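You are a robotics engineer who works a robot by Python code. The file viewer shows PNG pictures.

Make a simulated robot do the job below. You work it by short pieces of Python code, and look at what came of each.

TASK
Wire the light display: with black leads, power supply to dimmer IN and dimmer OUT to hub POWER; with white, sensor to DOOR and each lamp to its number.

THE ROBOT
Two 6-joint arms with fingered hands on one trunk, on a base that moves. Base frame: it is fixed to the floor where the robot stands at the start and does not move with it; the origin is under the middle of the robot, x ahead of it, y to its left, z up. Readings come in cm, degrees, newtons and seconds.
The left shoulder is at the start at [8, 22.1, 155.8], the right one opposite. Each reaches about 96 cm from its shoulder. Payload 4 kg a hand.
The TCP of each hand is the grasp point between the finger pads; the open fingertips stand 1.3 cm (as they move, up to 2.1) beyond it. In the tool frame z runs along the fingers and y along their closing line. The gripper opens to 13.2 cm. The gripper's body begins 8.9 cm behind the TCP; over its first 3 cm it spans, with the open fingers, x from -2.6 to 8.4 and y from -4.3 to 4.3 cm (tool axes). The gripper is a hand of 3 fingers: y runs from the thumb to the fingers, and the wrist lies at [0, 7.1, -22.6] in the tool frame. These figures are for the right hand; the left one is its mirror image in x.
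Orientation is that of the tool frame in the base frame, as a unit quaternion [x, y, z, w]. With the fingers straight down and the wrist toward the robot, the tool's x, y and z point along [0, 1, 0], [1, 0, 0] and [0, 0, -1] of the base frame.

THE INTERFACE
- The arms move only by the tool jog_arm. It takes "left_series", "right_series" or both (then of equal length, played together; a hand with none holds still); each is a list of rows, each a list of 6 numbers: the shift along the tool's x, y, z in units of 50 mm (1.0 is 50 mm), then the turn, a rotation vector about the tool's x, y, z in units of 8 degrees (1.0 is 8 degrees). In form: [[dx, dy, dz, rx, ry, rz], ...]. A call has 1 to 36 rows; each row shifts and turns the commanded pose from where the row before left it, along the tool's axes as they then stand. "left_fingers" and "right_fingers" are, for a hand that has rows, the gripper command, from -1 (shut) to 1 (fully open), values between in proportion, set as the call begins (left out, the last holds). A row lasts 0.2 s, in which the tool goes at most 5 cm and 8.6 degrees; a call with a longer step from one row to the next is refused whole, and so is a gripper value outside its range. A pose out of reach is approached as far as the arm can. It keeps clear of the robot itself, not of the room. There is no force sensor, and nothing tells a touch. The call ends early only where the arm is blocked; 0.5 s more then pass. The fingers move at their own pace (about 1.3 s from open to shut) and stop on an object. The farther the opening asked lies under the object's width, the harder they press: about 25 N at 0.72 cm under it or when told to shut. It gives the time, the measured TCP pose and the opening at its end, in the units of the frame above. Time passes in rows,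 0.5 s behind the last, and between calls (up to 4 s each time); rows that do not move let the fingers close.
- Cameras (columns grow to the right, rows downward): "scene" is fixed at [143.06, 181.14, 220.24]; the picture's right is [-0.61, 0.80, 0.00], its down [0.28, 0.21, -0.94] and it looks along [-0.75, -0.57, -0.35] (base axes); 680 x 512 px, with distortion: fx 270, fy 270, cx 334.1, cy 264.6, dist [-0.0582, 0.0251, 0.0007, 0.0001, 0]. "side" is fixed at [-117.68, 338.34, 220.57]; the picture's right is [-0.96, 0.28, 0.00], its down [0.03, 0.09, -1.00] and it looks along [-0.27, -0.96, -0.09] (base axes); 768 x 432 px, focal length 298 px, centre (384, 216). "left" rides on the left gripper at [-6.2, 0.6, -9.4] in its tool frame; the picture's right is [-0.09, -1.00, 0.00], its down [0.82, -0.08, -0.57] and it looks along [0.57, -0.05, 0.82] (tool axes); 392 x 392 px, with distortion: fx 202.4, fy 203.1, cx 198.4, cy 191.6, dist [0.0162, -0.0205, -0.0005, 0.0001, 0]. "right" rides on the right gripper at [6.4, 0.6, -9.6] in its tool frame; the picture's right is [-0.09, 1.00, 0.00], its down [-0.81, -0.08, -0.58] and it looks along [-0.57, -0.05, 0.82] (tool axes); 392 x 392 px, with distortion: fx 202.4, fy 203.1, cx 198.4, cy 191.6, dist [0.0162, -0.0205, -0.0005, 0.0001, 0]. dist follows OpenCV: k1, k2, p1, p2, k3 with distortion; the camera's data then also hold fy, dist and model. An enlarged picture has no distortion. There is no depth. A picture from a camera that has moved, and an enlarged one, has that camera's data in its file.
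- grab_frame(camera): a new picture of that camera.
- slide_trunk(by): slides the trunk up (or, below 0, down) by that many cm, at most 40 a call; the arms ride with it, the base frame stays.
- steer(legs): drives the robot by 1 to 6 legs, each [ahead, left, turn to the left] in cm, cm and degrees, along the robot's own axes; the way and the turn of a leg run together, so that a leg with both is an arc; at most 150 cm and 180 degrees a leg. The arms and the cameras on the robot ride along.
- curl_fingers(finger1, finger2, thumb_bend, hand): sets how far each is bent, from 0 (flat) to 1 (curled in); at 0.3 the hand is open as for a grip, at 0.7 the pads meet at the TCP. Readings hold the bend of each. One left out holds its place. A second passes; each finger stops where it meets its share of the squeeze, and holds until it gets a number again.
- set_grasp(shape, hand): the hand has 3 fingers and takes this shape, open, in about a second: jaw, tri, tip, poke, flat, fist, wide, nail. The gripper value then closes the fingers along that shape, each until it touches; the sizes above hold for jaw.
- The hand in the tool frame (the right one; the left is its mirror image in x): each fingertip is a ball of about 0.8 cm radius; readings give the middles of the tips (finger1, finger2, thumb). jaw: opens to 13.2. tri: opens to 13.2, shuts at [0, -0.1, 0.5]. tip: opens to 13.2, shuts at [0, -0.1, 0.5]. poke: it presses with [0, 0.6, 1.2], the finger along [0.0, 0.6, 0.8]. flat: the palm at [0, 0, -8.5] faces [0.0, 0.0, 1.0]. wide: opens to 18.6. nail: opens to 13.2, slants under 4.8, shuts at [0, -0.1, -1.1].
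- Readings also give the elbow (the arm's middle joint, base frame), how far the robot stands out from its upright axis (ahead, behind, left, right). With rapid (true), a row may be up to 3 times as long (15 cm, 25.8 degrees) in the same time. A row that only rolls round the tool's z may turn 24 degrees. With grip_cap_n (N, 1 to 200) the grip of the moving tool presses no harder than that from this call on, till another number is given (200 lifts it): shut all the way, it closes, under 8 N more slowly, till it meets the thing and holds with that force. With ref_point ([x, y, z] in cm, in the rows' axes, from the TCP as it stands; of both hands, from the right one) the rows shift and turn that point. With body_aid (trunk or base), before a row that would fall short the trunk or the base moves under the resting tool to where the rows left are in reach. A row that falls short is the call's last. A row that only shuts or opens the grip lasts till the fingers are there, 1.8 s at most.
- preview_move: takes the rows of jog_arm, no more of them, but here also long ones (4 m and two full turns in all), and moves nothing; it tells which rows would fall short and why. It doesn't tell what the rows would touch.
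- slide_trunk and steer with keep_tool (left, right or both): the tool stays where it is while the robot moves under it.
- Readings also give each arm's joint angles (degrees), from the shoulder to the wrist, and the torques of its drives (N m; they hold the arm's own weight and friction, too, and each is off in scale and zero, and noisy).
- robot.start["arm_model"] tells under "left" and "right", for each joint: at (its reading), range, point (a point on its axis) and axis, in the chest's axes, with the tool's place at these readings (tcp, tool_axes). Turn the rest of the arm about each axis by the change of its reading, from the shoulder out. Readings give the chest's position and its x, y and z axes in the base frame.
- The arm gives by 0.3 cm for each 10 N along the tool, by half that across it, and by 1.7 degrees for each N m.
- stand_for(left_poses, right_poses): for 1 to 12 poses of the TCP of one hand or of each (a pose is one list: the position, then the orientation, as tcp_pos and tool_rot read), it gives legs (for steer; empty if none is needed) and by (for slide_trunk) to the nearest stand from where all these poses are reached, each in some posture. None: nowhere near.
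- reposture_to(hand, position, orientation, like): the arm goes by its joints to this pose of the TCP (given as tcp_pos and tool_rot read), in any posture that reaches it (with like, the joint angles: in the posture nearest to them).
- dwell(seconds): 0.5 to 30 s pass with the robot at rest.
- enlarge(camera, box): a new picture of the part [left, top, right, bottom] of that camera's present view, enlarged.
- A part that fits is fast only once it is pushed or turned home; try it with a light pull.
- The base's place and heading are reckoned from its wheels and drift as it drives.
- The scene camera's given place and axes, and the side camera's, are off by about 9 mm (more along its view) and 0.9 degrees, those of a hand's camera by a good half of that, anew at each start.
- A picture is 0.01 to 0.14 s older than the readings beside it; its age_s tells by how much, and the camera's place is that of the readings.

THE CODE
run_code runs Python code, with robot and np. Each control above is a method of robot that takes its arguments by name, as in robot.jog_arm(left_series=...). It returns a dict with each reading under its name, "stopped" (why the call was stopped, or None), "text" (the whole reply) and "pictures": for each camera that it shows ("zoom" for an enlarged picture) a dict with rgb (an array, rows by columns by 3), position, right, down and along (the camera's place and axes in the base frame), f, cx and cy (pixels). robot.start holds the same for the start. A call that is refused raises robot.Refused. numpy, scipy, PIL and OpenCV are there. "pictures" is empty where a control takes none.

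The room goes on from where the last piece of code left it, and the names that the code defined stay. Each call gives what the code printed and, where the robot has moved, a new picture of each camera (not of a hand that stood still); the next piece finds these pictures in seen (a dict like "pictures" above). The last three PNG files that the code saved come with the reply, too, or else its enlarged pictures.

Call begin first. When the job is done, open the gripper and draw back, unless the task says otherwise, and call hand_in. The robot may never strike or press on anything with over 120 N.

Request:
begin()

```text
The code runs in /workdir/runs/start0.
time: 0.0
left_tcp_pos: [59.96, 22.01, 94.28]
left_tool_rot: [0.707, 0.707, 0.001, 0.0]
left_width: 13.16
left_shape: jaw
left_bend: [0.3, 0.3, 0.3]
left_fingertips: [[-1.19, 7.45, 0.51], [1.24, 7.42, 0.47], [-0.01, -7.5, 0.45]]
left_joint angles: [0.0, 39.0, 0.0, 36.8, 0.0, -115.6, 0.0]
left_joint torques: [0.55, 21.57, -0.97, 7.21, 0.13, -0.4, 0.21]
left_elbow: [34.37, 22.07, 129.2]
right_tcp_pos: [21.52, -62.52, 94.06]
right_tool_rot: [0.707, 0.707, 0.001, -0.001]
right_width: 13.21
right_shape: jaw
right_bend: [0.3, 0.3, 0.3]
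right_fingertips: [[1.22, 7.43, 0.49], [-1.21, 7.4, 0.51], [0.02, -7.48, 0.41]]
right_joint angles: [63.3, 10.9, 0.0, 80.6, -37.0, -108.0, -69.8]
right_joint torques: [1.77, 11.62, -0.03, 5.25, -0.47, -0.15, -0.08]
right_elbow: [12.84, -31.74, 119.93]
trunk travel left (down, up): [-81.1, 2.9]
robot x, y, heading: [0.31, -0.1, 0.3]
stands out: [72.5, 29.0, 29.1, 67.5]
chest position: [0.48, -0.18, 155.93]
chest axes: [[1.0, 0.0, -0.0024], [0.0, 1.0, 0.0009], [0.0024, -0.0009, 1.0]]
at 0 s; pictures: scene, right, left, side
```

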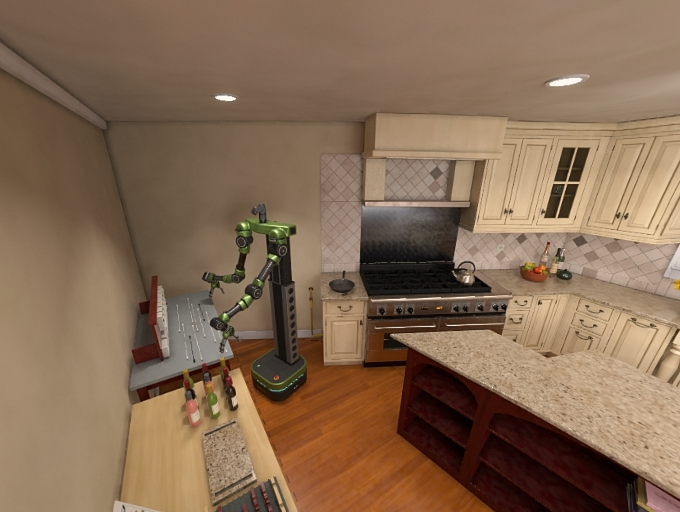

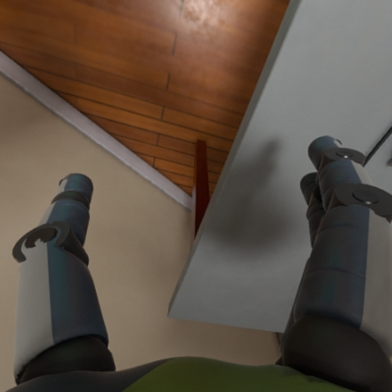

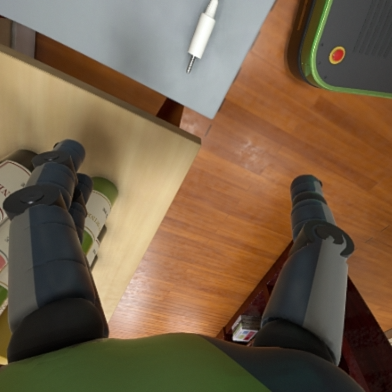

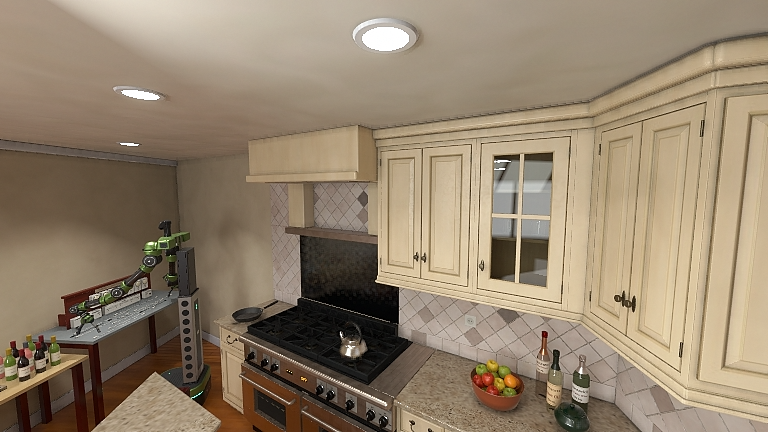

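```python
from PIL import Image
import json
def save(p,name):
    Image.fromarray(np.asarray(p['rgb']).astype(np.uint8)).save(name)
r=robot.enlarge(camera='scene',box=[125,260,255,400]); save(r['pictures']['zoom'],'a.png')
print({k:v for k,v in r['pictures']['zoom'].items() if k!='rgb'}, r['pictures']['zoom']['rgb'].shape)
r=robot.enlarge(camera='side',box=[40,255,190,355]); save(r['pictures']['zoom'],'b.png')
print(robot.start.keys())
print(robot.start['arm_model'])
for k,p in robot.start['pictures'].items(): print(k,{a:v for a,v in p.items() if a!='rgb'})
```

```text
{'position': array([143.06, 181.14, 220.24]), 'right': array([-0.6051,  0.7961,  0.    ]), 'down': array([ 0.278 ,  0.2113, -0.937 ]), 'along': array([-0.746 , -0.567 , -0.3492]), 'f': 959.1, 'cx': 864.6, 'cy': 17.1, 'age_s': 0.095} (513, 680, 3)
dict_keys(['stopped', 'text', 'time', 'left_tcp_pos', 'left_tool_rot', 'left_width', 'left_shape', 'left_bend', 'left_fingertips', 'left_joint angles', 'left_joint torques', 'left_elbow', 'right_tcp_pos', 'right_tool_rot', 'right_width', 'right_shape', 'right_bend', 'right_fingertips', 'right_joint angles', 'right_joint torques', 'right_elbow', 'trunk travel left (down, up)', 'robot x, y, heading', 'stands out', 'chest position', 'chest axes', 'pictures', 'arm_model'])
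{'left': {'at': [-0.01, 38.97, 0.0, 36.8, -0.01, -115.58, -0.01], 'range': [[-107.0, 107.0], [-66.0, 124.0], [0.0, 0.0], [2.0, 147.0], [-164.0, 164.0], [-115.0, 115.0], [-172.0, 172.0]], 'point': [[7.6, 22.24, 10.37], [7.62, 22.23, 0.01], [14.72, 22.22, -8.72], [34.22, 22.2, -26.69], [43.92, 22.19, -33.04], [66.47, 22.18, -38.7], [62.0, 22.18, -44.08]], 'axis': [[-0.0024, 0.0009, 1.0], [-0.0002, -1.0, 0.0009], [0.0, 0.0, 0.0], [-0.0002, -1.0, 0.0009], [-0.9699, 0.0004, 0.2434], [-0.0002, -1.0, 0.0008], [0.6384, 0.0004, 0.7697]], 'slides': [False, False, False, False, False, False, False], 'tcp': [59.53, 22.16, -61.3], 'tool_axes': [[0.0004, 1.0, -0.0009], [1.0, -0.0003, 0.0058], [0.0058, -0.0009, -1.0]]}, 'right': {'at': [63.26, 10.88, 0.0, 80.63, -37.05, -107.99, -69.82], 'range': [[-107.0, 107.0], [-66.0, 124.0], [0.0, 0.0], [2.0, 147.0], [-164.0, 164.0], [-115.0, 115.0], [-172.0, 172.0]], 'point': [[7.6, -21.93, 10.41], [7.62, -21.94, 0.05], [8.61, -23.85, -10.99], [12.57, -31.62, -36.03], [17.55, -41.49, -39.52], [28.01, -62.25, -38.86], [23.53, -62.25, -44.24]], 'axis': [[0.0024, -0.0009, -1.0], [-0.8931, -0.4499, -0.0017], [0.0, 0.0, 0.0], [-0.8931, -0.4499, -0.0017], [0.4497, -0.8927, 0.0283], [-0.7214, -0.3444, 0.6009], [-0.6398, -0.0007, -0.7685]], 'slides': [False, False, False, False, False, False, False], 'tcp': [21.03, -62.27, -61.45], 'tool_axes': [[0.0001, 1.0, -0.001], [1.0, -0.0001, 0.0039], [0.0039, -0.001, -1.0]]}}
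scene {'position': array([143.06, 181.14, 220.24]), 'right': array([-0.6051,  0.7961,  0.    ]), 'down': array([ 0.278 ,  0.2113, -0.937 ]), 'along': array([-0.746 , -0.567 , -0.3492]), 'f': 270.0, 'cx': 334.1, 'cy': 264.6, 'fy': 270.0, 'dist': array([-0.0582,  0.0251,  0.0007,  0.0001,  0.    ]), 'model': 'radial', 'age_s': 0.095}
right {'position': array([ 22.14, -56.05, 103.81]), 'right': array([ 9.957e-01, -9.270e-02, -8.000e-04]), 'down': array([-0.0754, -0.8148,  0.5749]), 'along': array([-0.0539, -0.5723, -0.8182]), 'f': 202.4, 'cx': 198.4, 'cy': 191.6, 'fy': 203.1, 'dist': array([ 0.0162, -0.0205, -0.0005,  0.0001,  0.    ]), 'model': 'radial', 'age_s': 0.068}
left {'position': array([ 60.53,  15.79, 103.65]), 'right': array([-0.9957, -0.0922, -0.0014]), 'down': array([-0.0761,  0.8136,  0.5764]), 'along': array([-0.0519,  0.5741, -0.8171]), 'f': 202.4, 'cx': 198.4, 'cy': 191.6, 'fy': 203.1, 'dist': array([ 0.0162, -0.0205, -0.0005,  0.0001,  0.    ]), 'model': 'radial', 'age_s': 0.091}
side {'position': array([-117.68,  338.34,  220.57]), 'right': array([-0.9612,  0.2758,  0.    ]), 'down': array([ 0.0254,  0.0884, -0.9958]), 'along': array([-0.2747, -0.9571, -0.0919]), 'f': 298.0, 'cx': 384.0, 'cy': 216.0, 'age_s': 0.074}
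at 0 s; pictures: a.png, b.png
```

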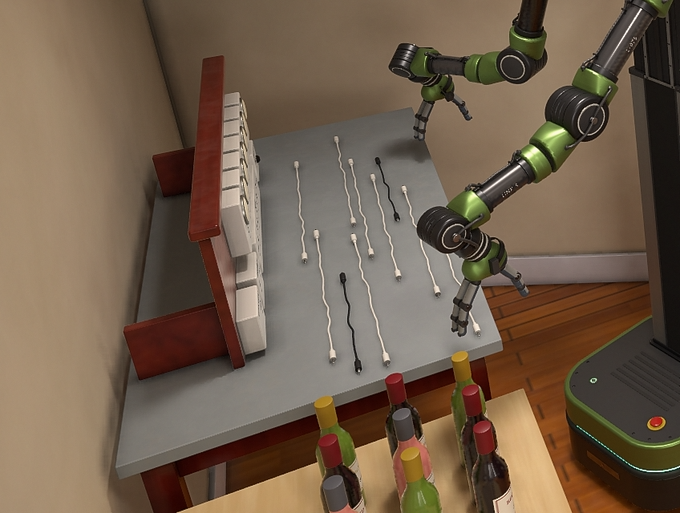

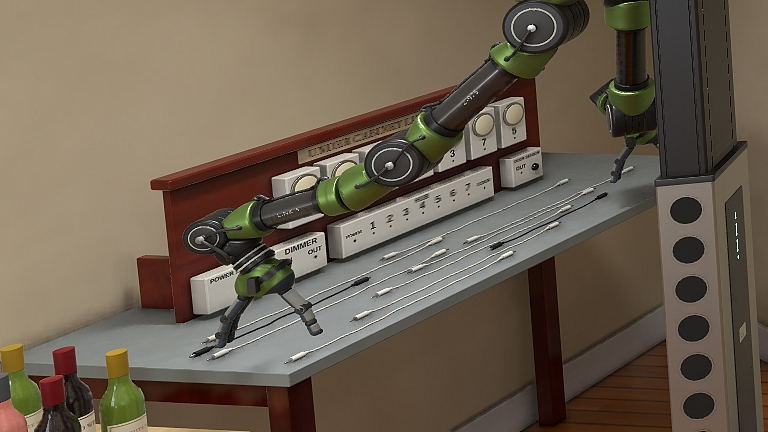

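```python
r=robot.enlarge(camera='side',box=[70,290,125,330]); save(r['pictures']['zoom'],'a.png')
r=robot.enlarge(camera='side',box=[105,270,160,310]); save(r['pictures']['zoom'],'b.png')
r=robot.enlarge(camera='scene',box=[155,285,240,375]); save(r['pictures']['zoom'],'c.png')
```

```text
at 0 s; pictures: a.png, b.png, c.png
```

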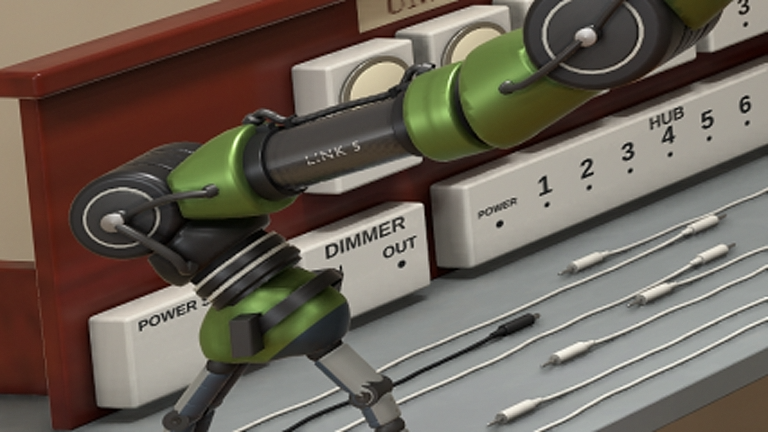

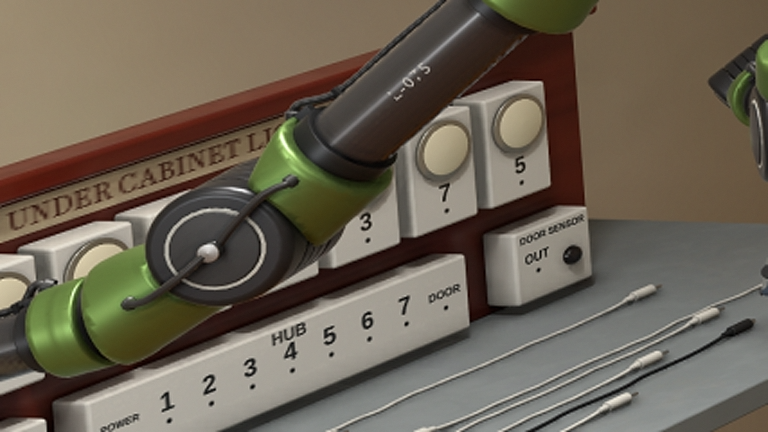

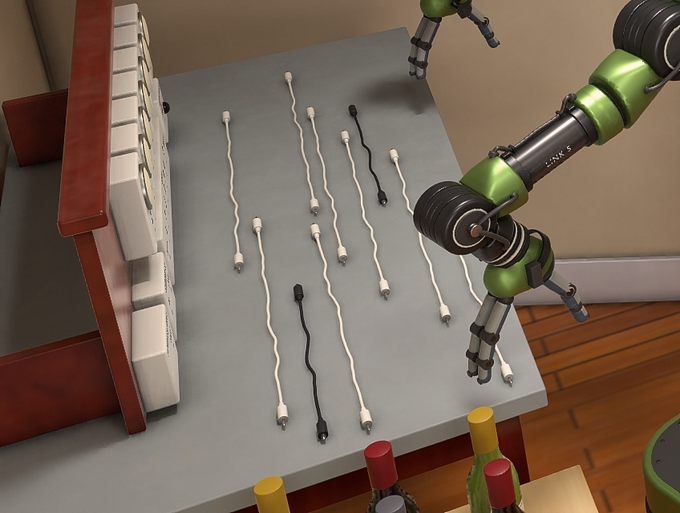

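```python
import cv2, time
from scipy.spatial.transform import Rotation as Rot
np.set_printoptions(precision=2,suppress=True,linewidth=150)
def ray(p,u,v):
    fx=p['f']; fy=p.get('fy',fx)
    if 'dist' in p and p['dist'] is not None:
        K=np.array([[fx,0,p['cx']],[0,fy,p['cy']],[0,0,1]])
        x,y=cv2.undistortPoints(np.array([[[u,v]]],float),K,np.array(p['dist'],float))[0,0]
    else:
        x=(u-p['cx'])/fx; y=(v-p['cy'])/fy
    d=np.array(p['along'])+x*np.array(p['right'])+y*np.array(p['down'])
    return np.array(p['position'],float), d/np.linalg.norm(d)
def proj(p,X):
    X=np.atleast_2d(X)-np.array(p['position'])
    c=np.stack([X@p['right'],X@p['down'],X@p['along']],1)
    fx=p['f']; fy=p.get('fy',fx)
    K=np.array([[fx,0,p['cx']],[0,fy,p['cy']],[0,0,1]])
    d=np.array(p['dist'],float) if 'dist' in p else np.zeros(5)
    return cv2.projectPoints(c.astype(float),np.zeros(3),np.zeros(3),K,d)[0][:,0]
def tri(rays):
    A=np.zeros((3,3)); b=np.zeros(3)
    for o,d in rays:
        M=np.eye(3)-np.outer(d,d); A+=M; b+=M@o
    X=np.linalg.solve(A,b)
    return X,np.array([np.linalg.norm(np.cross(X-o,d)) for o,d in rays])
def onz(p,u,v,z):
    o,d=ray(p,u,v); return o+d*(z-o[2])/d[2]
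pa=robot.enlarge(camera='scene',box=[125,260,255,400])['pictures']['zoom']
pb=robot.enlarge(camera='side',box=[40,255,190,355])['pictures']['zoom']
pl=robot.start['pictures']['left']; pr=robot.start['pictures']['right']
print('corner',tri([ray(pa,502,341),ray(pb,290,374),ray(pl,213,118)]))
print('plug',tri([ray(pa,478,335),ray(pb,286,362),ray(pl,188,72)]))
print('corner2',tri([ray(pa,412,107),ray(pr,168,315)]))
print('panel foot',tri([ray(pa,245,366),ray(pb,194,320)]))
print('panel top',tri([ray(pa,220,232),ray(pb,166,181)]))
print('panel top far',tri([ray(pa,223,56),ray(pb,545,80)]))
print('sensor',tri([ray(pa,257,159),ray(pb,536,167)]))
```

```text
corner (array([59.34, 21.67, 85.72]), array([1.59, 2.28, 1.19]))
plug (array([61.91, 18.09, 87.12]), array([1.53, 2.34, 1.13]))
corner2 (array([ 12.84, -95.3 ,  87.8 ]), array([1.39, 1.39]))
panel foot (array([95.02, -9.8 , 87.31]), array([1.51, 1.51]))
panel top (array([ 94.47,  -4.41, 120.65]), array([1.11, 1.11]))
panel top far (array([ 60.08, -94.  , 118.32]), array([4.07, 4.07]))
sensor (array([ 60.75, -85.68,  93.02]), array([1.92, 1.92]))
at 0 s; pictures: 007_zoom.png, 008_zoom.png
```

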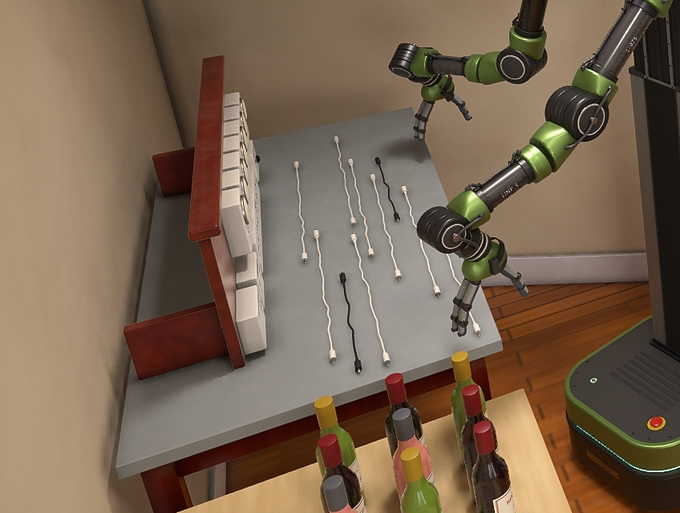

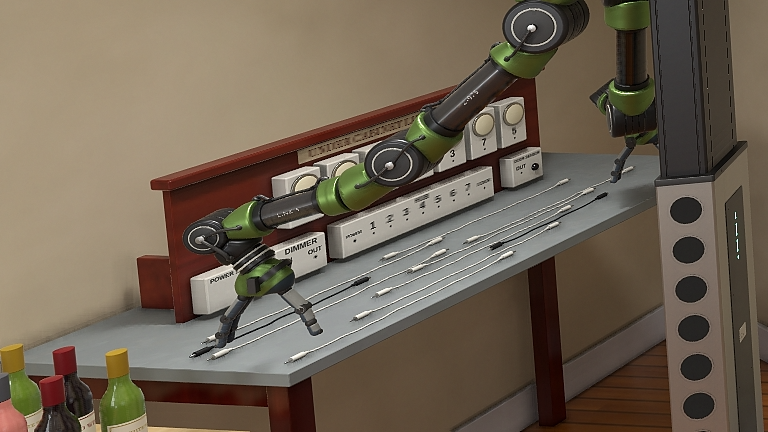

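```python
import datetime; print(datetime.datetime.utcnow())
S={'last':robot.start}
def upd(r):
    S['last']=r
    if r.get('stopped'): print('STOPPED:',r['stopped'])
    return r
def pose(h):
    r=S['last']; return np.array(r[h+'_tcp_pos'],float),Rot.from_quat(r[h+'_tool_rot']).as_matrix()
def rows_to(p0,R0,p1,R1,step=4.0,astep=7.0,n=None):
    rv=Rot.from_matrix(R0.T@R1).as_rotvec(); ang=np.degrees(np.linalg.norm(rv))
    if n is None: n=int(max(1,np.ceil(np.linalg.norm(p1-p0)/step),np.ceil(ang/astep)))
    rows=[]; R=R0.copy(); dR=Rot.from_rotvec(rv/n).as_matrix()
    for i in range(n):
        d=R.T@((p1-p0)/n)
        rows.append(list(d/5.0)+list(np.degrees(rv/n)/8.0)); R=R@dR
    return [[float(x) for x in r] for r in rows]
r=upd(robot.jog_arm(left_series=[[0,0,-0.8,0,0,0]]*5,right_series=[[0,0,-0.8,0,0,0]]*5))
print(r['text'])
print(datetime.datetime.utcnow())
```

```text
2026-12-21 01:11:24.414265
time: 1.4
left_tcp_pos: [59.99, 22.05, 94.34]
left_tool_rot: [0.707, 0.707, 0.0, -0.001]
left_width: 13.16
left_shape: jaw
left_bend: [0.3, 0.3, 0.3]
left_fingertips: [[-1.19, 7.45, 0.51], [1.24, 7.42, 0.47], [-0.01, -7.5, 0.45]]
left_joint angles: [0.0, 39.1, 0.0, 36.7, 0.0, -115.7, 0.0]
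left_joint torques: [0.51, 21.53, -0.93, 7.17, 0.15, -0.39, 0.22]
left_elbow: [34.74, 21.91, 129.07]
left hand out of reach, approached as far as the arm can: row 1 (row 1: joint 5 at its end (1 is at the shoulder); short by 3.9 cm and 0.0 degrees)
right_tcp_pos: [21.41, -62.47, 98.34]
right_tool_rot: [0.707, 0.707, 0.001, -0.001]
right_width: 13.21
right_shape: jaw
right_bend: [0.3, 0.3, 0.3]
right_fingertips: [[1.22, 7.43, 0.49], [-1.21, 7.4, 0.51], [0.02, -7.48, 0.41]]
right_joint angles: [63.4, 10.8, 0.0, 87.7, -38.7, -113.4, -74.5]
right_joint torques: [1.84, 10.84, 0.0, 5.56, -0.55, -0.16, -0.11]
right_elbow: [12.72, -31.67, 119.98]
left joints allow a turn about the tool's z of: [170.0, -170.0]
right joints allow a turn about the tool's z of: [0.0, -100.0]
trunk travel left (down, up): [-81.1, 2.9]
robot x, y, heading: [0.31, -0.1, 0.3]
stands out: [72.6, 29.0, 29.1, 67.5]
chest position: [0.47, -0.18, 155.94]
chest axes: [[1.0, 0.0, -0.0024], [0.0, 1.0, 0.0009], [0.0024, -0.0009, 1.0]]
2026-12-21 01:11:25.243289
at 1 s; pictures: scene, right, side
```

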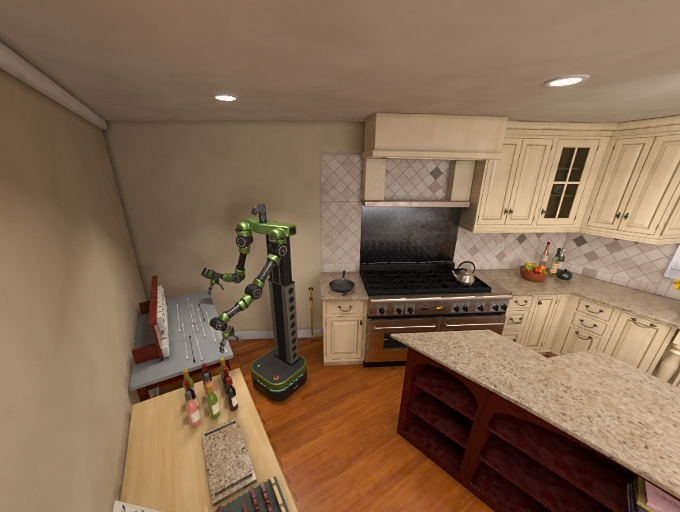

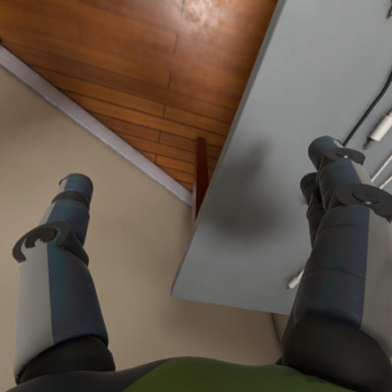

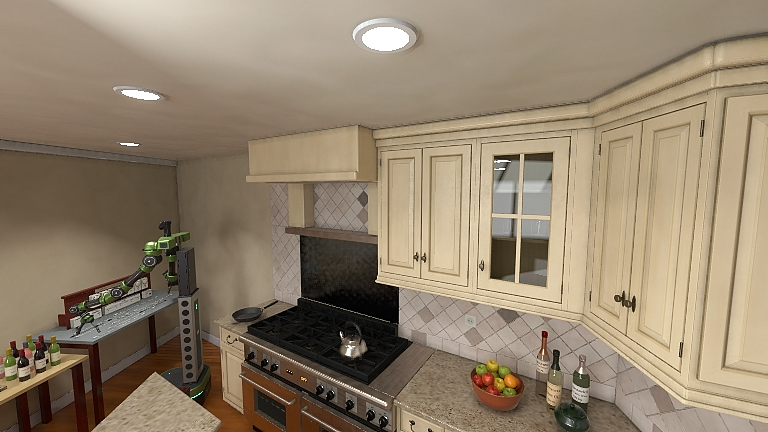

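```python
AM=robot.start['arm_model']
IDX=[0,1,3,4,5,6]
def rotax(a,t):
    a=np.asarray(a,float); a=a/np.linalg.norm(a)
    K=np.array([[0,-a[2],a[1]],[a[2],0,-a[0]],[-a[1],a[0],0]])
    return np.eye(3)+np.sin(t)*K+(1-np.cos(t))*K@K
def fk_chest(h,q,full=False):
    m=AM[h]; R=np.eye(3); t=np.zeros(3); pts=[]; axs=[]
    for k,i in enumerate(IDX):
        a=np.array(m['axis'][i]); p=np.array(m['point'][i])
        pts.append(R@p+t); axs.append(R@a/np.linalg.norm(a))
        Ri=rotax(a,np.radians(q[k]-m['at'][i]))
        t=R@(p-Ri@p)+t; R=R@Ri
    P=R@np.array(m['tcp'])+t; RR=R@np.array(m['tool_axes']).T
    u,_,vt=np.linalg.svd(RR); RR=u@vt
    return (P,RR,np.array(pts),np.array(axs)) if full else (P,RR)
def chest():
    r=S['last']; C=np.array(r['chest axes']).T; u,_,vt=np.linalg.svd(C); return np.array(r['chest position'],float),u@vt
def qnow(h): return np.array(S['last'][h+'_joint angles'],float)[IDX]
def fk(h,q,ch=None):
    c,C=ch or chest(); P,R=fk_chest(h,q); return c+C@P,C@R
LIM=np.array(AM['left']['range'])[IDX]
def ik(h,p,R,q0,ch=None,it=60):
    c,C=ch or chest(); pt=C.T@(np.asarray(p)-c); Rt=C.T@R; q=np.array(q0,float)
    for _ in range(it):
        P,RR,pts,axs=fk_chest(h,q,True)
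        e=np.r_[pt-P,30*Rot.from_matrix(Rt@RR.T).as_rotvec()]
        if np.linalg.norm(e)<0.01: break
        J=np.vstack([np.cross(axs,P-pts).T,30*axs.T])
        dq=np.degrees(np.linalg.solve(J.T@J+0.5*np.eye(6),J.T@e))
        m=np.abs(dq).max()
        if m>20: dq*=20/m
        q=q+dq
    return q,np.linalg.norm(e)
def margin(q): return float(np.min(np.minimum(q-LIM[:,0],LIM[:,1]-q)))
def iks(h,p,R,ch=None):
    out=[]
    for q4,q5,q6 in [(0,-70,0),(90,-70,90),(-90,-70,-90),(90,-70,-90),(-90,-70,90),(0,-70,160)]:
        q,e=ik(h,p,R,[0,30,70,q4,q5,q6],ch)
        if e>0.05: continue
        for qq in (q.copy(),q+np.array([0,0,0,180,-2*q[4],180])):
            qq=(qq+180)%360-180
            if qq[2]>0 and not any(np.abs(qq-o).max()<2 for o in out): out.append(qq)
        if len(out)>=2: break
    return sorted(out,key=lambda q:-margin(q))
for h in ('left','right'):
    P,R=fk(h,qnow(h)); p,R0=pose(h); print(P-p,np.degrees(Rot.from_matrix(R@R0.T).as_rotvec()))
# test orientations with robot squared to table
UP=np.array([0,0,1.])
def graspR(h,f,th,opt):
    f=np.array(f,float); f/=np.linalg.norm(f); u=UP-f*(UP@f); u/=np.linalg.norm(u); t=np.radians(th)
    z=np.sin(t)*f-np.cos(t)*u; a=np.cos(t)*f+np.sin(t)*u
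    s=(1 if opt=='B' else -1)*(1 if h=='right' else -1)
    x=s*a; return np.stack([x,np.cross(z,x),z],1)
ch=(np.array([0,0,156.]),np.eye(3))
for opt in 'AB':
  for th in (30,50):
    print(opt,th)
    for nm,f,p in [('pickR',[0,-1,0],[52,-30,87]),('pickL',[0,1,0],[52,-10,87]),('ins',[1,0,0],[75,-20,91]),('ins',[1,0,0],[75,10,101]),('ins',[1,0,0],[75,-45,101])]:
        print('  ',nm,p,[np.round(q) for q in iks('right',p,graspR('right',f,th,opt),ch)])
```

```text
[-0.11 -0.01  0.27] [-0.08 -0.19 -0.  ]
[-0.13 -0.03  0.22] [-0.2  -0.1  -0.01]
A 30
   pickR [52, -30, 87] [array([  -4.,   33.,   27.,  -21., -105.,   18.]), array([  -4.,   33.,   27.,  159.,  105., -162.])]
   pickL [52, -10, 87] [array([  -1.,    2.,   74., -142.,   37.,  -10.]), array([ -1.,   2.,  74.,  38., -37., 170.])]
   ins [75, -20, 91] []
   ins [75, 10, 101] []
   ins [75, -45, 101] [array([ 16.,  35.,  50., -40., -53., -79.]), array([ 16.,  35.,  50., 140.,  53., 101.])]
A 50
   pickR [52, -30, 87] []
   pickL [52, -10, 87] [array([   8.,    7.,   58., -108.,   45.,  -35.]), array([  8.,   7.,  58.,  72., -45., 145.])]
   ins [75, -20, 91] [array([-10.,  34.,  24., -77., -49.,  -9.]), array([-10.,  34.,  24., 103.,  49., 171.])]
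   ins [75, 10, 101] []
   ins [75, -45, 101] [array([ 18.,  25.,  58., -48., -36., -61.]), array([ 18.,  25.,  58., 132.,  36., 119.])]
B 30
   pickR [52, -30, 87] [array([ -5.,   2.,  73., 138.,  41.,  17.]), array([  -5.,    2.,   73.,  -42.,  -41., -163.])]
   pickL [52, -10, 87] [array([  -1.,   33.,   28.,   24., -103.,  -14.]), array([  -1.,   33.,   28., -156.,  103.,  166.])]
   ins [75, -20, 91] []
   ins [75, 10, 101] [array([-24.,  44.,  33.,  40., -42.,  81.]), array([ -24.,   44.,   33., -140.,   42.,  -99.])]
   ins [75, -45, 101] []
B 50
   pickR [52, -30, 87] [array([-14.,   8.,  57., 108.,  50.,  38.]), array([ -14.,    8.,   57.,  -72.,  -50., -142.])]
   pickL [52, -10, 87] []
   ins [75, -20, 91] [array([  6.,  31.,  29.,  77., -46.,  14.]), array([   6.,   31.,   29., -103.,   46., -166.])]
   ins [75, 10, 101] [array([-26.,  32.,  45.,  45., -26.,  65.]), array([ -26.,   32.,   45., -135.,   26., -115.])]
   ins [75, -45, 101] [array([ 31.,  40.,  31.,  64., -71.,  17.]), array([  31.,   40.,   31., -116.,   71., -163.])]
at 1 s; pictures: none, as the robot has not moved
```

```python
def interp(p0,R0,p1,R1,n):
    rv=Rot.from_matrix(R0.T@R1).as_rotvec()
    return [(p0+(p1-p0)*(i+1)/n,R0@Rot.from_rotvec(rv*(i+1)/n).as_matrix()) for i in range(n)]
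def nsteps(p0,R0,p1,R1,step=4.0,astep=7.0):
    ang=np.degrees(np.linalg.norm(Rot.from_matrix(R0.T@R1).as_rotvec()))
    return int(max(1,np.ceil(np.linalg.norm(p1-p0)/step),np.ceil(ang/astep)))
def check(h,wps,q=None,start=None,ch=None):
    p0,R0=start or pose(h); q=qnow(h) if q is None else q; mm=999; jump=0; err=0; mq5=999
    for p1,R1 in wps:
        p1=np.asarray(p1,float)
        for p,R in interp(p0,R0,p1,R1,nsteps(p0,R0,p1,R1)):
            q2,e=ik(h,p,R,q,ch); jump=max(jump,np.abs(q2-q).max()); q=q2; mm=min(mm,margin(q)); err=max(err,e); mq5=min(mq5,abs(q[4]))
        p0,R0=p1,R1
    return dict(margin=round(mm,1),jump=round(jump,1),err=round(err,2),q5=round(mq5,1),q=np.round(q,1))
a=np.radians(-21.7); F=np.array([np.cos(a),np.sin(a),0]); L=np.array([-np.sin(a),np.cos(a),0])
def W(f,l,z): return f*F+l*L+z*UP
for h,p in (('left',W(55,12,112)),('right',W(55,-45,112))):
    for opt in 'AB':
        print(h,opt,check(h,[(p,graspR(h,F,50,opt))]))
```

```text
left A {'margin': -6.1, 'jump': np.float64(9.8), 'err': np.float64(0.0), 'q5': np.float64(85.4), 'q': array([-47.5,   8. , 100.4, -56.8, -85.4, -52.5])}
left B {'margin': -6.2, 'jump': np.float64(11.2), 'err': np.float64(0.0), 'q5': np.float64(63.0), 'q': array([-28.3,   2. , 107.6,  39.9, -63. ,  74.4])}
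right A {'margin': 5.1, 'jump': np.float64(7.0), 'err': np.float64(0.0), 'q5': np.float64(49.6), 'q': array([  64.5,  -11. ,  121. ,   -5.5,  -49.6, -112.4])}
right B {'margin': -22.8, 'jump': np.float64(8.8), 'err': np.float64(0.0), 'q5': np.float64(111.9), 'q': array([  79.2,    5.5,  103.5,   65. , -111.9,   38.4])}
at 1 s; pictures: none, as the robot has not moved
```

```python
def move(left=None,right=None,step=4.0,astep=7.0,force=False,verbose=False,**kw):
    ser={}
    for h,w in (('left',left),('right',right)):
        if w is None: continue
        if isinstance(w,tuple): w=[w]
        c=check(h,w)
        if verbose: print(h,c)
        if not force and (c['margin']<0.5 or c['err']>0.1 or c['jump']>45): raise RuntimeError(f'{h} path bad {c}')
        p0,R0=pose(h); rows=[]
        for p1,R1 in w:
            p1=np.asarray(p1,float); rows+=rows_to(p0,R0,p1,R1,step,astep); p0,R0=p1,R1
        ser[h]=rows
    n=max(len(v) for v in ser.values())
    for h in ser: ser[h]+= [[0.]*6]*(n-len(ser[h]))
    for i in range(0,n,36):
        r=upd(robot.jog_arm(**{h+'_series':v[i:i+36] for h,v in ser.items()},**kw))
        for line in r['text'].split('\n'):
            if 'reach' in line or 'block' in line or 'short' in line: print('!!',line)
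        if r.get('stopped'): break
    return r
p,R=pose('left')
R1=rotax([0,1,0],np.radians(-25))@R
wl=[(p+np.array([3,-2,4]),R1),(W(55,12,112),graspR('left',F,50,'B'))]
wr=[(W(55,-45,112),graspR('right',F,50,'A'))]
r=move(wl,wr,verbose=True)
print(r['text'])
```

```text
left {'margin': -1.3, 'jump': np.float64(12.3), 'err': np.float64(0.01), 'q5': np.float64(63.0), 'q': array([-28.3,   2. , 107.6,  39.9, -63. ,  74.4])}
Traceback (most recent call last):
  File "code7", line 26, in <module>
    r=move(wl,wr,verbose=True)
  File "code7", line 9, in move
    if not force and (c['margin']<0.5 or c['err']>0.1 or c['jump']>45): raise RuntimeError(f'{h} path bad {c}')
                                                                        ^^^^^^^^^^^^^^^^^^^^^^^^^^^^^^^^^^^^^^^
RuntimeError: left path bad {'margin': -1.3, 'jump': np.float64(12.3), 'err': np.float64(0.01), 'q5': np.float64(63.0), 'q': array([-28.3,   2. , 107.6,  39.9, -63. ,  74.4])}
at 1 s; pictures: none, as the robot has not moved
```

```python
p,R=pose('left')
for t in (25,35,45):
  R1=rotax([0,1,0],np.radians(-t))@R
  print(t,check('left',[(p+np.array([3,-2,2]),R1)]),check('left',[(p+np.array([3,-2,2]),R1),(W(55,12,112),graspR('left',F,50,'B'))]))
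```

```text
25 {'margin': -0.2, 'jump': np.float64(10.9), 'err': np.float64(0.01), 'q5': np.float64(106.7), 'q': array([  -2.2,   22. ,   69.7,    0.5, -106.7,    2.4])} {'margin': -0.2, 'jump': np.float64(10.9), 'err': np.float64(0.01), 'q5': np.float64(63.0), 'q': array([-28.3,   2. , 107.6,  39.9, -63. ,  74.4])}
35 {'margin': -0.2, 'jump': np.float64(12.7), 'err': np.float64(0.01), 'q5': np.float64(98.3), 'q': array([ -2.4,  15.1,  78.1,   0.2, -98.3,   2.5])} {'margin': -0.2, 'jump': np.float64(12.7), 'err': np.float64(0.01), 'q5': np.float64(63.0), 'q': array([-28.3,   2. , 107.6,  39.9, -63. ,  74.4])}
45 {'margin': -0.3, 'jump': np.float64(12.0), 'err': np.float64(0.01), 'q5': np.float64(87.7), 'q': array([ -2.6,   9.1,  83.5,  -0.3, -87.7,   2.7])} {'margin': -0.3, 'jump': np.float64(12.0), 'err': np.float64(0.01), 'q5': np.float64(63.0), 'q': array([-28.3,   2. , 107.6,  39.9, -63. ,  74.4])}
at 1 s; pictures: none, as the robot has not moved
```

```python
R1=rotax([0,1,0],np.radians(-30))@R
wl=[(p+np.array([3,-2,2]),R1),(W(55,12,112),graspR('left',F,50,'B'))]
r=move(wl,wr,force=True)
print(r['text'])
```

```text
!! left hand out of reach, approached as far as the arm can: row 1 (row 1: joint 5 at its end (1 is at the shoulder); short by 0.5 cm and 3.0 degrees)
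time: 2.3
left_tcp_pos: [60.36, 21.83, 94.49]
left_tool_rot: [0.707, 0.707, 0.02, 0.019]
left_width: 13.16
left_shape: jaw
left_bend: [0.3, 0.3, 0.3]
left_fingertips: [[-1.19, 7.45, 0.51], [1.24, 7.42, 0.47], [-0.01, -7.5, 0.45]]
left_joint angles: [-0.2, 36.1, 0.0, 42.7, 0.1, -115.6, 0.2]
left_joint torques: [0.59, 21.37, -1.04, 7.06, 0.16, -0.28, 0.2]
left_elbow: [33.27, 22.15, 127.97]
left hand out of reach, approached as far as the arm can: row 1 (row 1: joint 5 at its end (1 is at the shoulder); short by 0.5 cm and 3.0 degrees)
right_tcp_pos: [22.54, -62.3, 99.5]
right_tool_rot: [0.674, 0.738, -0.006, 0.038]
right_width: 13.21
right_shape: jaw
right_bend: [0.3, 0.3, 0.3]
right_fingertips: [[1.22, 7.43, 0.49], [-1.21, 7.4, 0.51], [0.02, -7.48, 0.41]]
right_joint angles: [62.2, 8.0, 0.0, 93.5, -38.1, -110.0, -76.8]
right_joint torques: [1.23, 10.35, 0.19, 5.56, -0.4, 0.06, -0.03]
right_elbow: [12.05, -29.79, 119.09]
left joints allow a turn about the tool's z of: [170.0, -170.0]
right joints allow a turn about the tool's z of: [10.0, -90.0]
trunk travel left (down, up): [-81.1, 2.9]
robot x, y, heading: [0.31, -0.1, 0.3]
stands out: [71.7, 29.0, 29.2, 66.0]
chest position: [0.45, -0.14, 155.94]
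chest axes: [[1.0, 0.0, -0.0023], [0.0, 1.0, 0.0007], [0.0023, -0.0007, 1.0]]
at 2 s; pictures: scene, right, left, side
```

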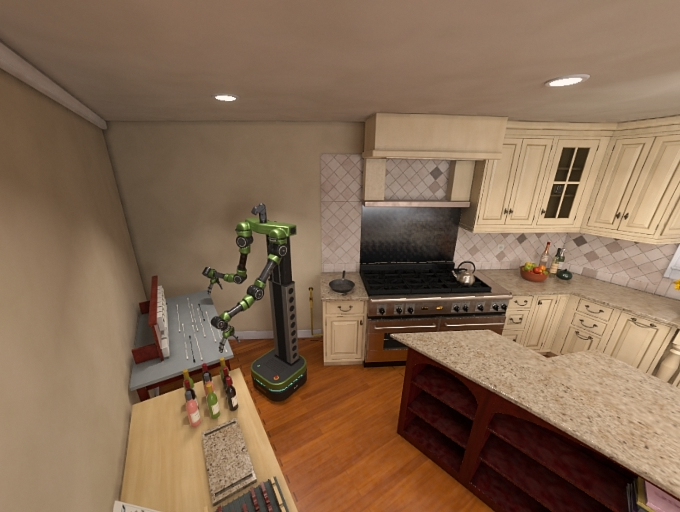

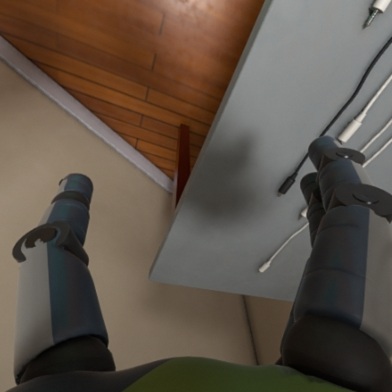

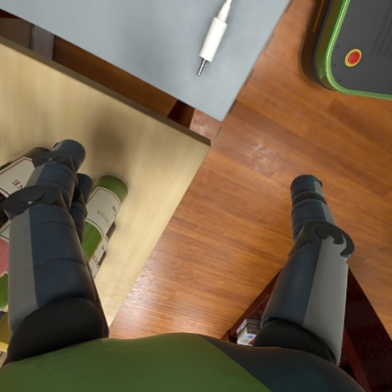

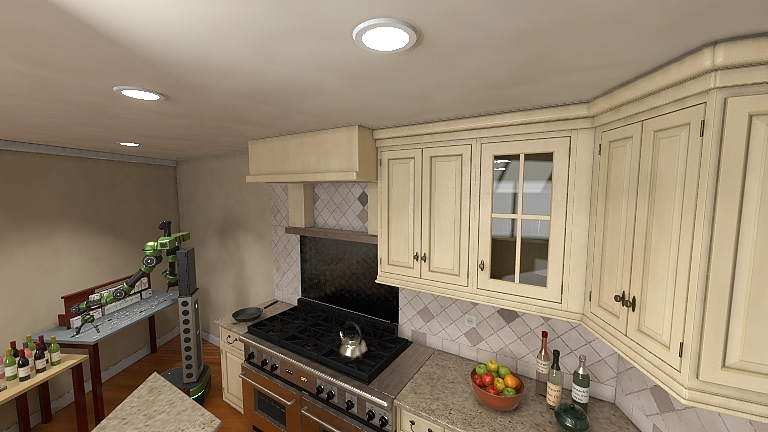

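```python
def jpath(h,qs,q0=None,ch=None,step=3.5,astep=6.5):
    q0=qnow(h) if q0 is None else q0; wps=[]
    for q1 in qs:
        q1=np.array(q1,float); n=1
        while True:
            P=[fk(h,q0+(q1-q0)*i/n,ch) for i in range(n+1)]
            if all(nsteps(*P[i],*P[i+1],step,astep)==1 for i in range(n)): break
            n+=max(1,n//6)
        wps+=P[1:]; q0=q1
    return wps
q=qnow('left'); q1=q.copy(); q1[4]+=20
wl=jpath('left',[q1,[-28.3,2,107.6,39.9,-63,74.4]])
print(np.array([w[0] for w in wl]))
r=move(wl,wr,force=True,verbose=True)
print(r['text'])
```

```text
[[ 62.27  21.87  94.19]
 [ 64.32  21.86  93.95]
 [ 66.38  21.86  93.89]
 [ 68.44  21.85  94.01]
 [ 69.25  19.74  94.42]
 [ 69.84  17.6   94.97]
 [ 70.2   15.45  95.65]
 [ 70.33  13.31  96.45]
 [ 70.23  11.18  97.36]
 [ 69.91   9.07  98.35]
 [ 69.36   6.99  99.42]
 [ 68.59   4.95 100.57]
 [ 67.61   2.96 101.78]
 [ 66.43   1.02 103.06]
 [ 65.06  -0.87 104.39]
 [ 63.5   -2.69 105.79]
 [ 61.75  -4.44 107.24]
 [ 59.83  -6.11 108.76]
 [ 57.75  -7.7  110.36]
 [ 55.51  -9.19 112.03]]
left {'margin': 4.4, 'jump': np.float64(5.0), 'err': np.float64(0.0), 'q5': np.float64(63.0), 'q': array([-28.3,   2. , 107.6,  39.9, -63. ,  74.4])}
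right {'margin': 9.0, 'jump': np.float64(7.0), 'err': np.float64(0.0), 'q5': np.float64(49.6), 'q': array([  64.5,  -11. ,  120.9,   -5.5,  -49.6, -112.4])}
time: 7.5
left_tcp_pos: [55.62, -9.37, 112.01]
left_tool_rot: [0.17, 0.89, -0.08, 0.415]
left_width: 13.16
left_shape: jaw
left_bend: [0.3, 0.3, 0.3]
left_fingertips: [[-1.19, 7.45, 0.51], [1.24, 7.42, 0.47], [-0.01, -7.5, 0.45]]
left_joint angles: [-28.2, 2.2, 0.0, 107.6, 39.9, -63.1, 74.6]
left_joint torques: [0.77, 11.11, -1.01, 8.98, 0.5, 0.72, 0.12]
left_elbow: [12.54, 19.71, 118.65]
right_tcp_pos: [34.32, -62.12, 111.98]
right_tool_rot: [0.171, 0.89, -0.078, 0.414]
right_width: 13.21
right_shape: jaw
right_bend: [0.3, 0.3, 0.3]
right_fingertips: [[1.22, 7.43, 0.49], [-1.21, 7.4, 0.51], [0.02, -7.48, 0.41]]
right_joint angles: [64.8, -11.3, 0.0, 121.3, -5.1, -49.7, -112.7]
right_joint torques: [1.18, 4.79, -0.04, 6.1, -0.01, 0.86, 0.11]
right_elbow: [6.59, -18.67, 118.24]
left joints allow a turn about the tool's z of: [270.0, -60.0]
right joints allow a turn about the tool's z of: [100.0, -30.0]
trunk travel left (down, up): [-81.1, 2.9]
robot x, y, heading: [0.31, -0.1, 0.3]
stands out: [60.8, 29.0, 31.7, 70.6]
chest position: [0.11, -0.21, 155.85]
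chest axes: [[1.0, 0.0, -0.0013], [0.0, 1.0, 0.0009], [0.0013, -0.0009, 1.0]]
at 7 s; pictures: scene, right, left, side
```

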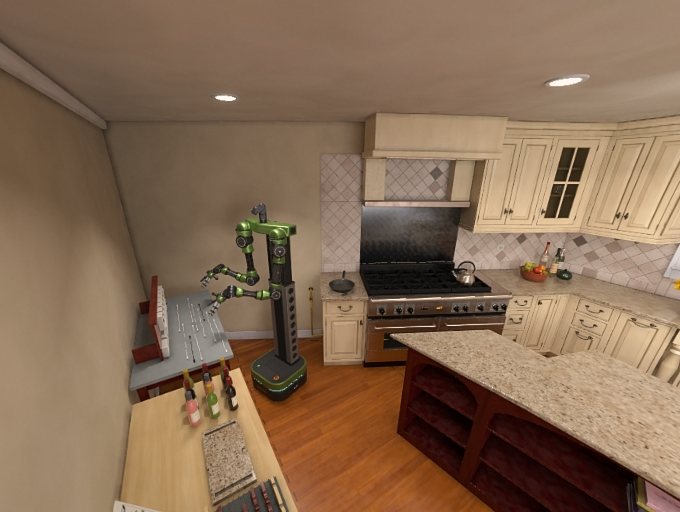

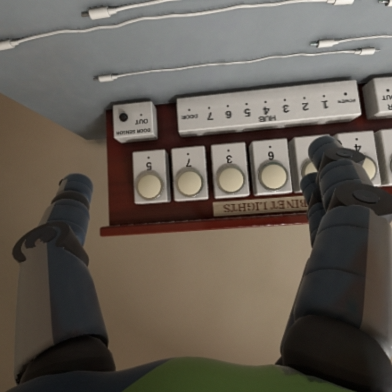

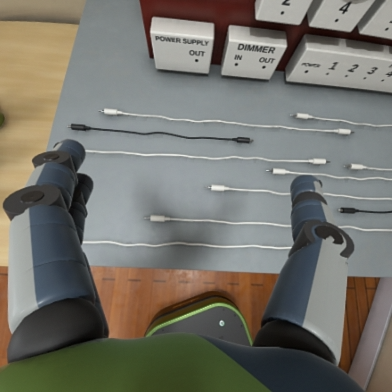

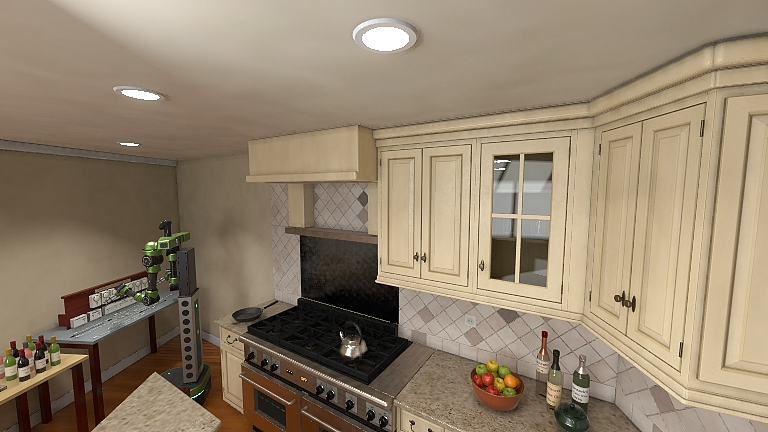

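```python
print([ (onz(pr,*uv,0)@F, onz(pr,*uv,0)@L) for uv in [(0,53),(190,195)]])
r=upd(robot.steer(legs=[[0,0,-22.0],[7,-19,0]],keep_tool='both'))
print(r['text'])
```

```text
[(np.float64(-40.547296722758155), np.float64(-68.41333283050554)), (np.float64(57.41861501323516), np.float64(-117.911671636973))]
time: 15.5
left_tcp_pos: [55.72, -9.8, 112.07]
left_tool_rot: [0.174, 0.891, -0.081, 0.412]
left_width: 13.16
left_shape: jaw
left_bend: [0.3, 0.3, 0.3]
left_fingertips: [[-1.19, 7.45, 0.51], [1.24, 7.42, 0.47], [-0.01, -7.5, 0.45]]
left_joint angles: [35.7, -14.0, 0.0, 124.0, 60.0, -94.2, 49.3]
left_joint torques: [0.56, 5.28, -1.01, 8.25, 0.78, 0.52, 0.12]
left_elbow: [9.64, -4.57, 118.43]
right_tcp_pos: [34.02, -62.5, 111.79]
right_tool_rot: [0.174, 0.891, -0.081, 0.412]
right_width: 13.21
right_shape: jaw
right_bend: [0.3, 0.3, 0.3]
right_fingertips: [[1.22, 7.43, 0.49], [-1.21, 7.4, 0.51], [0.02, -7.48, 0.41]]
right_joint angles: [-8.9, -22.3, 0.0, 130.0, -49.6, -72.1, -62.0]
right_joint torques: [1.29, 0.31, 0.15, 6.19, -0.56, 0.52, 0.02]
right_elbow: [-12.42, -41.4, 119.76]
trunk travel left (down, up): [-81.1, 2.9]
robot x, y, heading: [-0.3, -20.52, -22.4]
stands out: [50.4, 29.0, 45.1, 34.2]
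chest position: [-0.66, -20.57, 155.86]
chest axes: [[0.9251, -0.3798, -0.0009], [0.3798, 0.9251, 0.0], [0.0008, -0.0004, 1.0]]
at 16 s; pictures: scene, right, left, side
```

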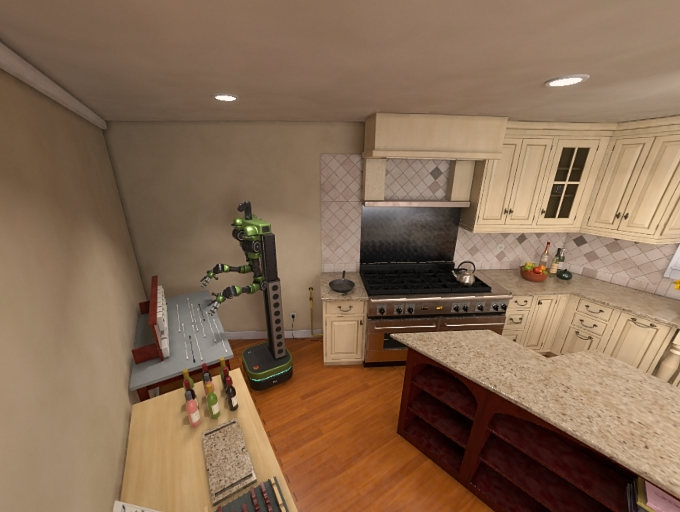

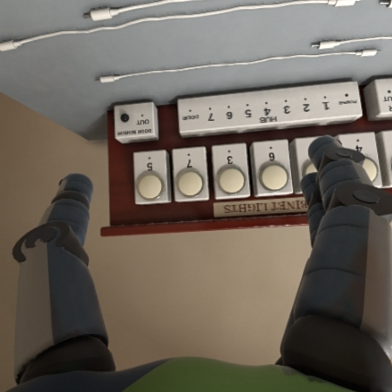

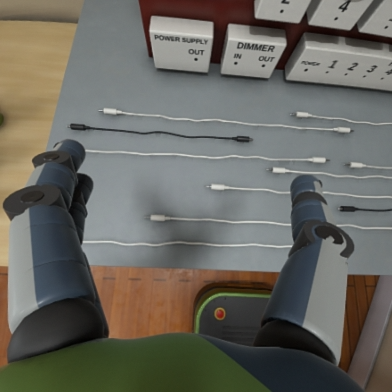

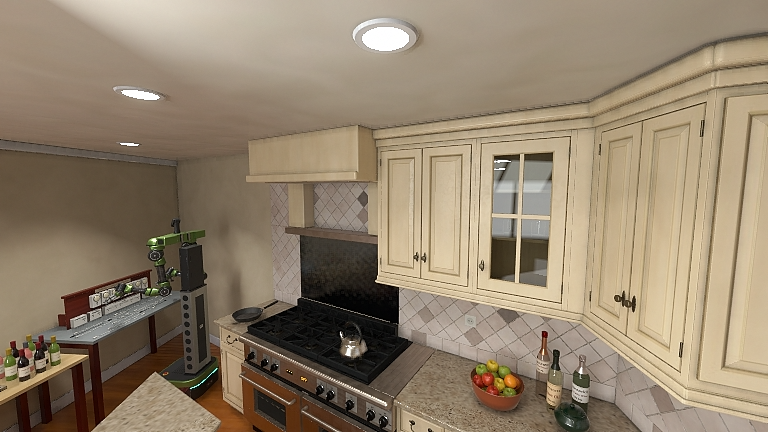

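```python
Z=[[0.]*6]
def grip(h,v,n=3,**kw):
    return upd(robot.jog_arm(**{h+'_series':Z*n,h+'_fingers':float(v)},**kw))
ims=[]
for sh in ('tip','nail','tri','jaw'):
    upd(robot.set_grasp(shape=sh,hand='left'))
    for v in (-0.3,-0.6,-0.8,-1):
        r=grip('left',v)
        print(sh,v,r['left_width'],r['left_bend'],r['left_fingertips'])
        if v in(-0.8,): ims.append(r['pictures']['left']['rgb'])
Image.fromarray(np.vstack([np.hstack(ims[:2]),np.hstack(ims[2:])]).astype(np.uint8)).save('a.png')
```

```text
tip -0.3 4.73 [0.56, 0.56, 0.56] [[-1.16, 3.09, 0.5], [1.16, 3.17, 0.46], [-0.05, -3.14, 0.4]]
tip -0.6 2.72 [0.62, 0.62, 0.61] [[-1.2, 2.08, 0.49], [1.16, 2.11, 0.52], [0.02, -2.23, 0.38]]
tip -0.8 1.44 [0.66, 0.66, 0.66] [[-1.23, 1.37, 0.56], [1.16, 1.34, 0.5], [-0.01, -1.39, 0.46]]
Traceback (most recent call last):
  File "code12", line 11, in <module>
    if v in(-0.8,): ims.append(r['pictures']['left']['rgb'])
                               ~~~~~~~~~~~~~^^^^^^^^
KeyError: 'left'
at 22 s; pictures: scene, left, side
```

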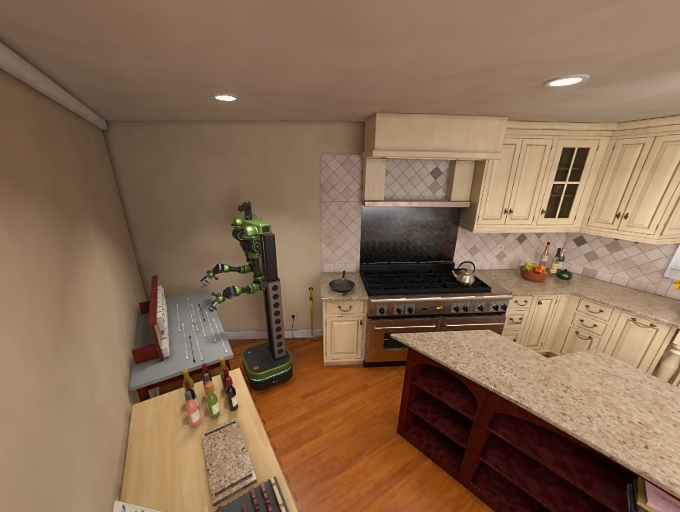

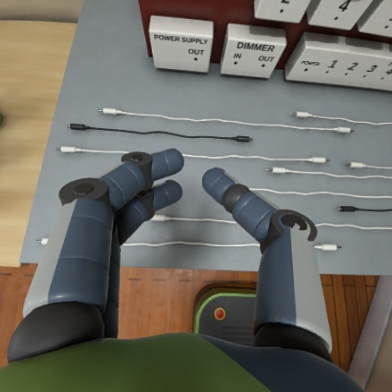

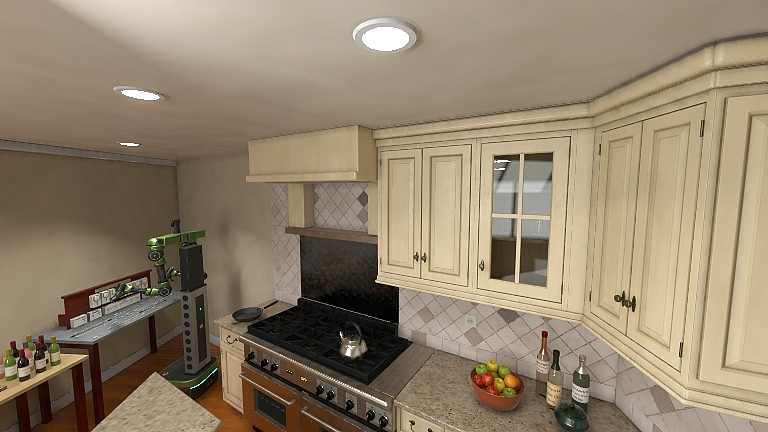

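```python
def frame(c): return robot.grab_frame(camera=c)['pictures'][c]
def zoom(c,box): return robot.enlarge(camera=c,box=[float(b) for b in box])['pictures']['zoom']
ims=[]
for sh in ('nail','tri','jaw'):
    upd(robot.set_grasp(shape=sh,hand='left'))
    for v in (-0.3,-0.6,-0.8,-1):
        r=grip('left',v)
        print(sh,v,r['left_width'],r['left_bend'],r['left_fingertips'])
        if v==-0.8 and sh!='tri' or (v==-0.6 and sh=='nail') or (v==-1 and sh=='jaw'): ims.append(frame('left')['rgb'])
Image.fromarray(np.vstack([np.hstack(ims[:2]),np.hstack(ims[2:])]).astype(np.uint8)).save('a.png')
```

```text
nail -0.3 4.62 [0.6, 0.6, 0.48] [[-1.2, 3.1, -1.08], [1.16, 3.04, -1.2], [-0.01, -3.23, -1.15]]
nail -0.6 2.56 [0.67, 0.67, 0.48] [[-1.18, 2.06, -1.0], [1.24, 2.12, -0.97], [-0.06, -2.2, -1.16]]
nail -0.8 1.31 [0.71, 0.71, 0.52] [[-1.21, 1.41, -1.12], [1.23, 1.44, -1.09], [-0.01, -1.56, -1.24]]
nail -1 0.0 [0.78, 0.78, 0.62] [[-1.23, 0.2, -1.33], [1.2, 0.19, -1.33], [-0.01, -0.2, -1.49]]
tri -0.3 4.49 [0.56, 0.56, 0.56] [[-1.23, 3.09, 0.49], [1.18, 3.03, 0.47], [0.03, -3.23, 0.38]]
tri -0.6 2.55 [0.62, 0.62, 0.62] [[-1.19, 2.17, 0.45], [1.24, 2.17, 0.45], [0.0, -2.22, 0.35]]
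tri -0.8 1.45 [0.67, 0.67, 0.66] [[-1.22, 1.39, 0.52], [1.25, 1.44, 0.53], [0.02, -1.46, 0.42]]
tri -1 0.01 [0.73, 0.73, 0.75] [[-1.2, 0.16, 0.36], [1.1, 0.18, 0.36], [-0.09, 0.0, 0.02]]
jaw -0.3 4.58 [0.56, 0.56, 0.56] [[-1.22, 3.16, 0.49], [1.18, 3.11, 0.48], [0.0, -3.15, 0.39]]
jaw -0.6 2.51 [0.62, 0.62, 0.62] [[-1.26, 2.07, 0.5], [1.17, 2.11, 0.53], [0.02, -2.23, 0.41]]
jaw -0.8 1.3 [0.66, 0.66, 0.66] [[-1.18, 1.5, 0.48], [1.21, 1.5, 0.47], [-0.02, -1.62, 0.43]]
jaw -1 0.0 [0.73, 0.73, 0.74] [[-1.2, 0.22, 0.25], [1.23, 0.22, 0.26], [-0.03, 0.06, 0.07]]
at 45 s; pictures: scene, left, side, a.png
```

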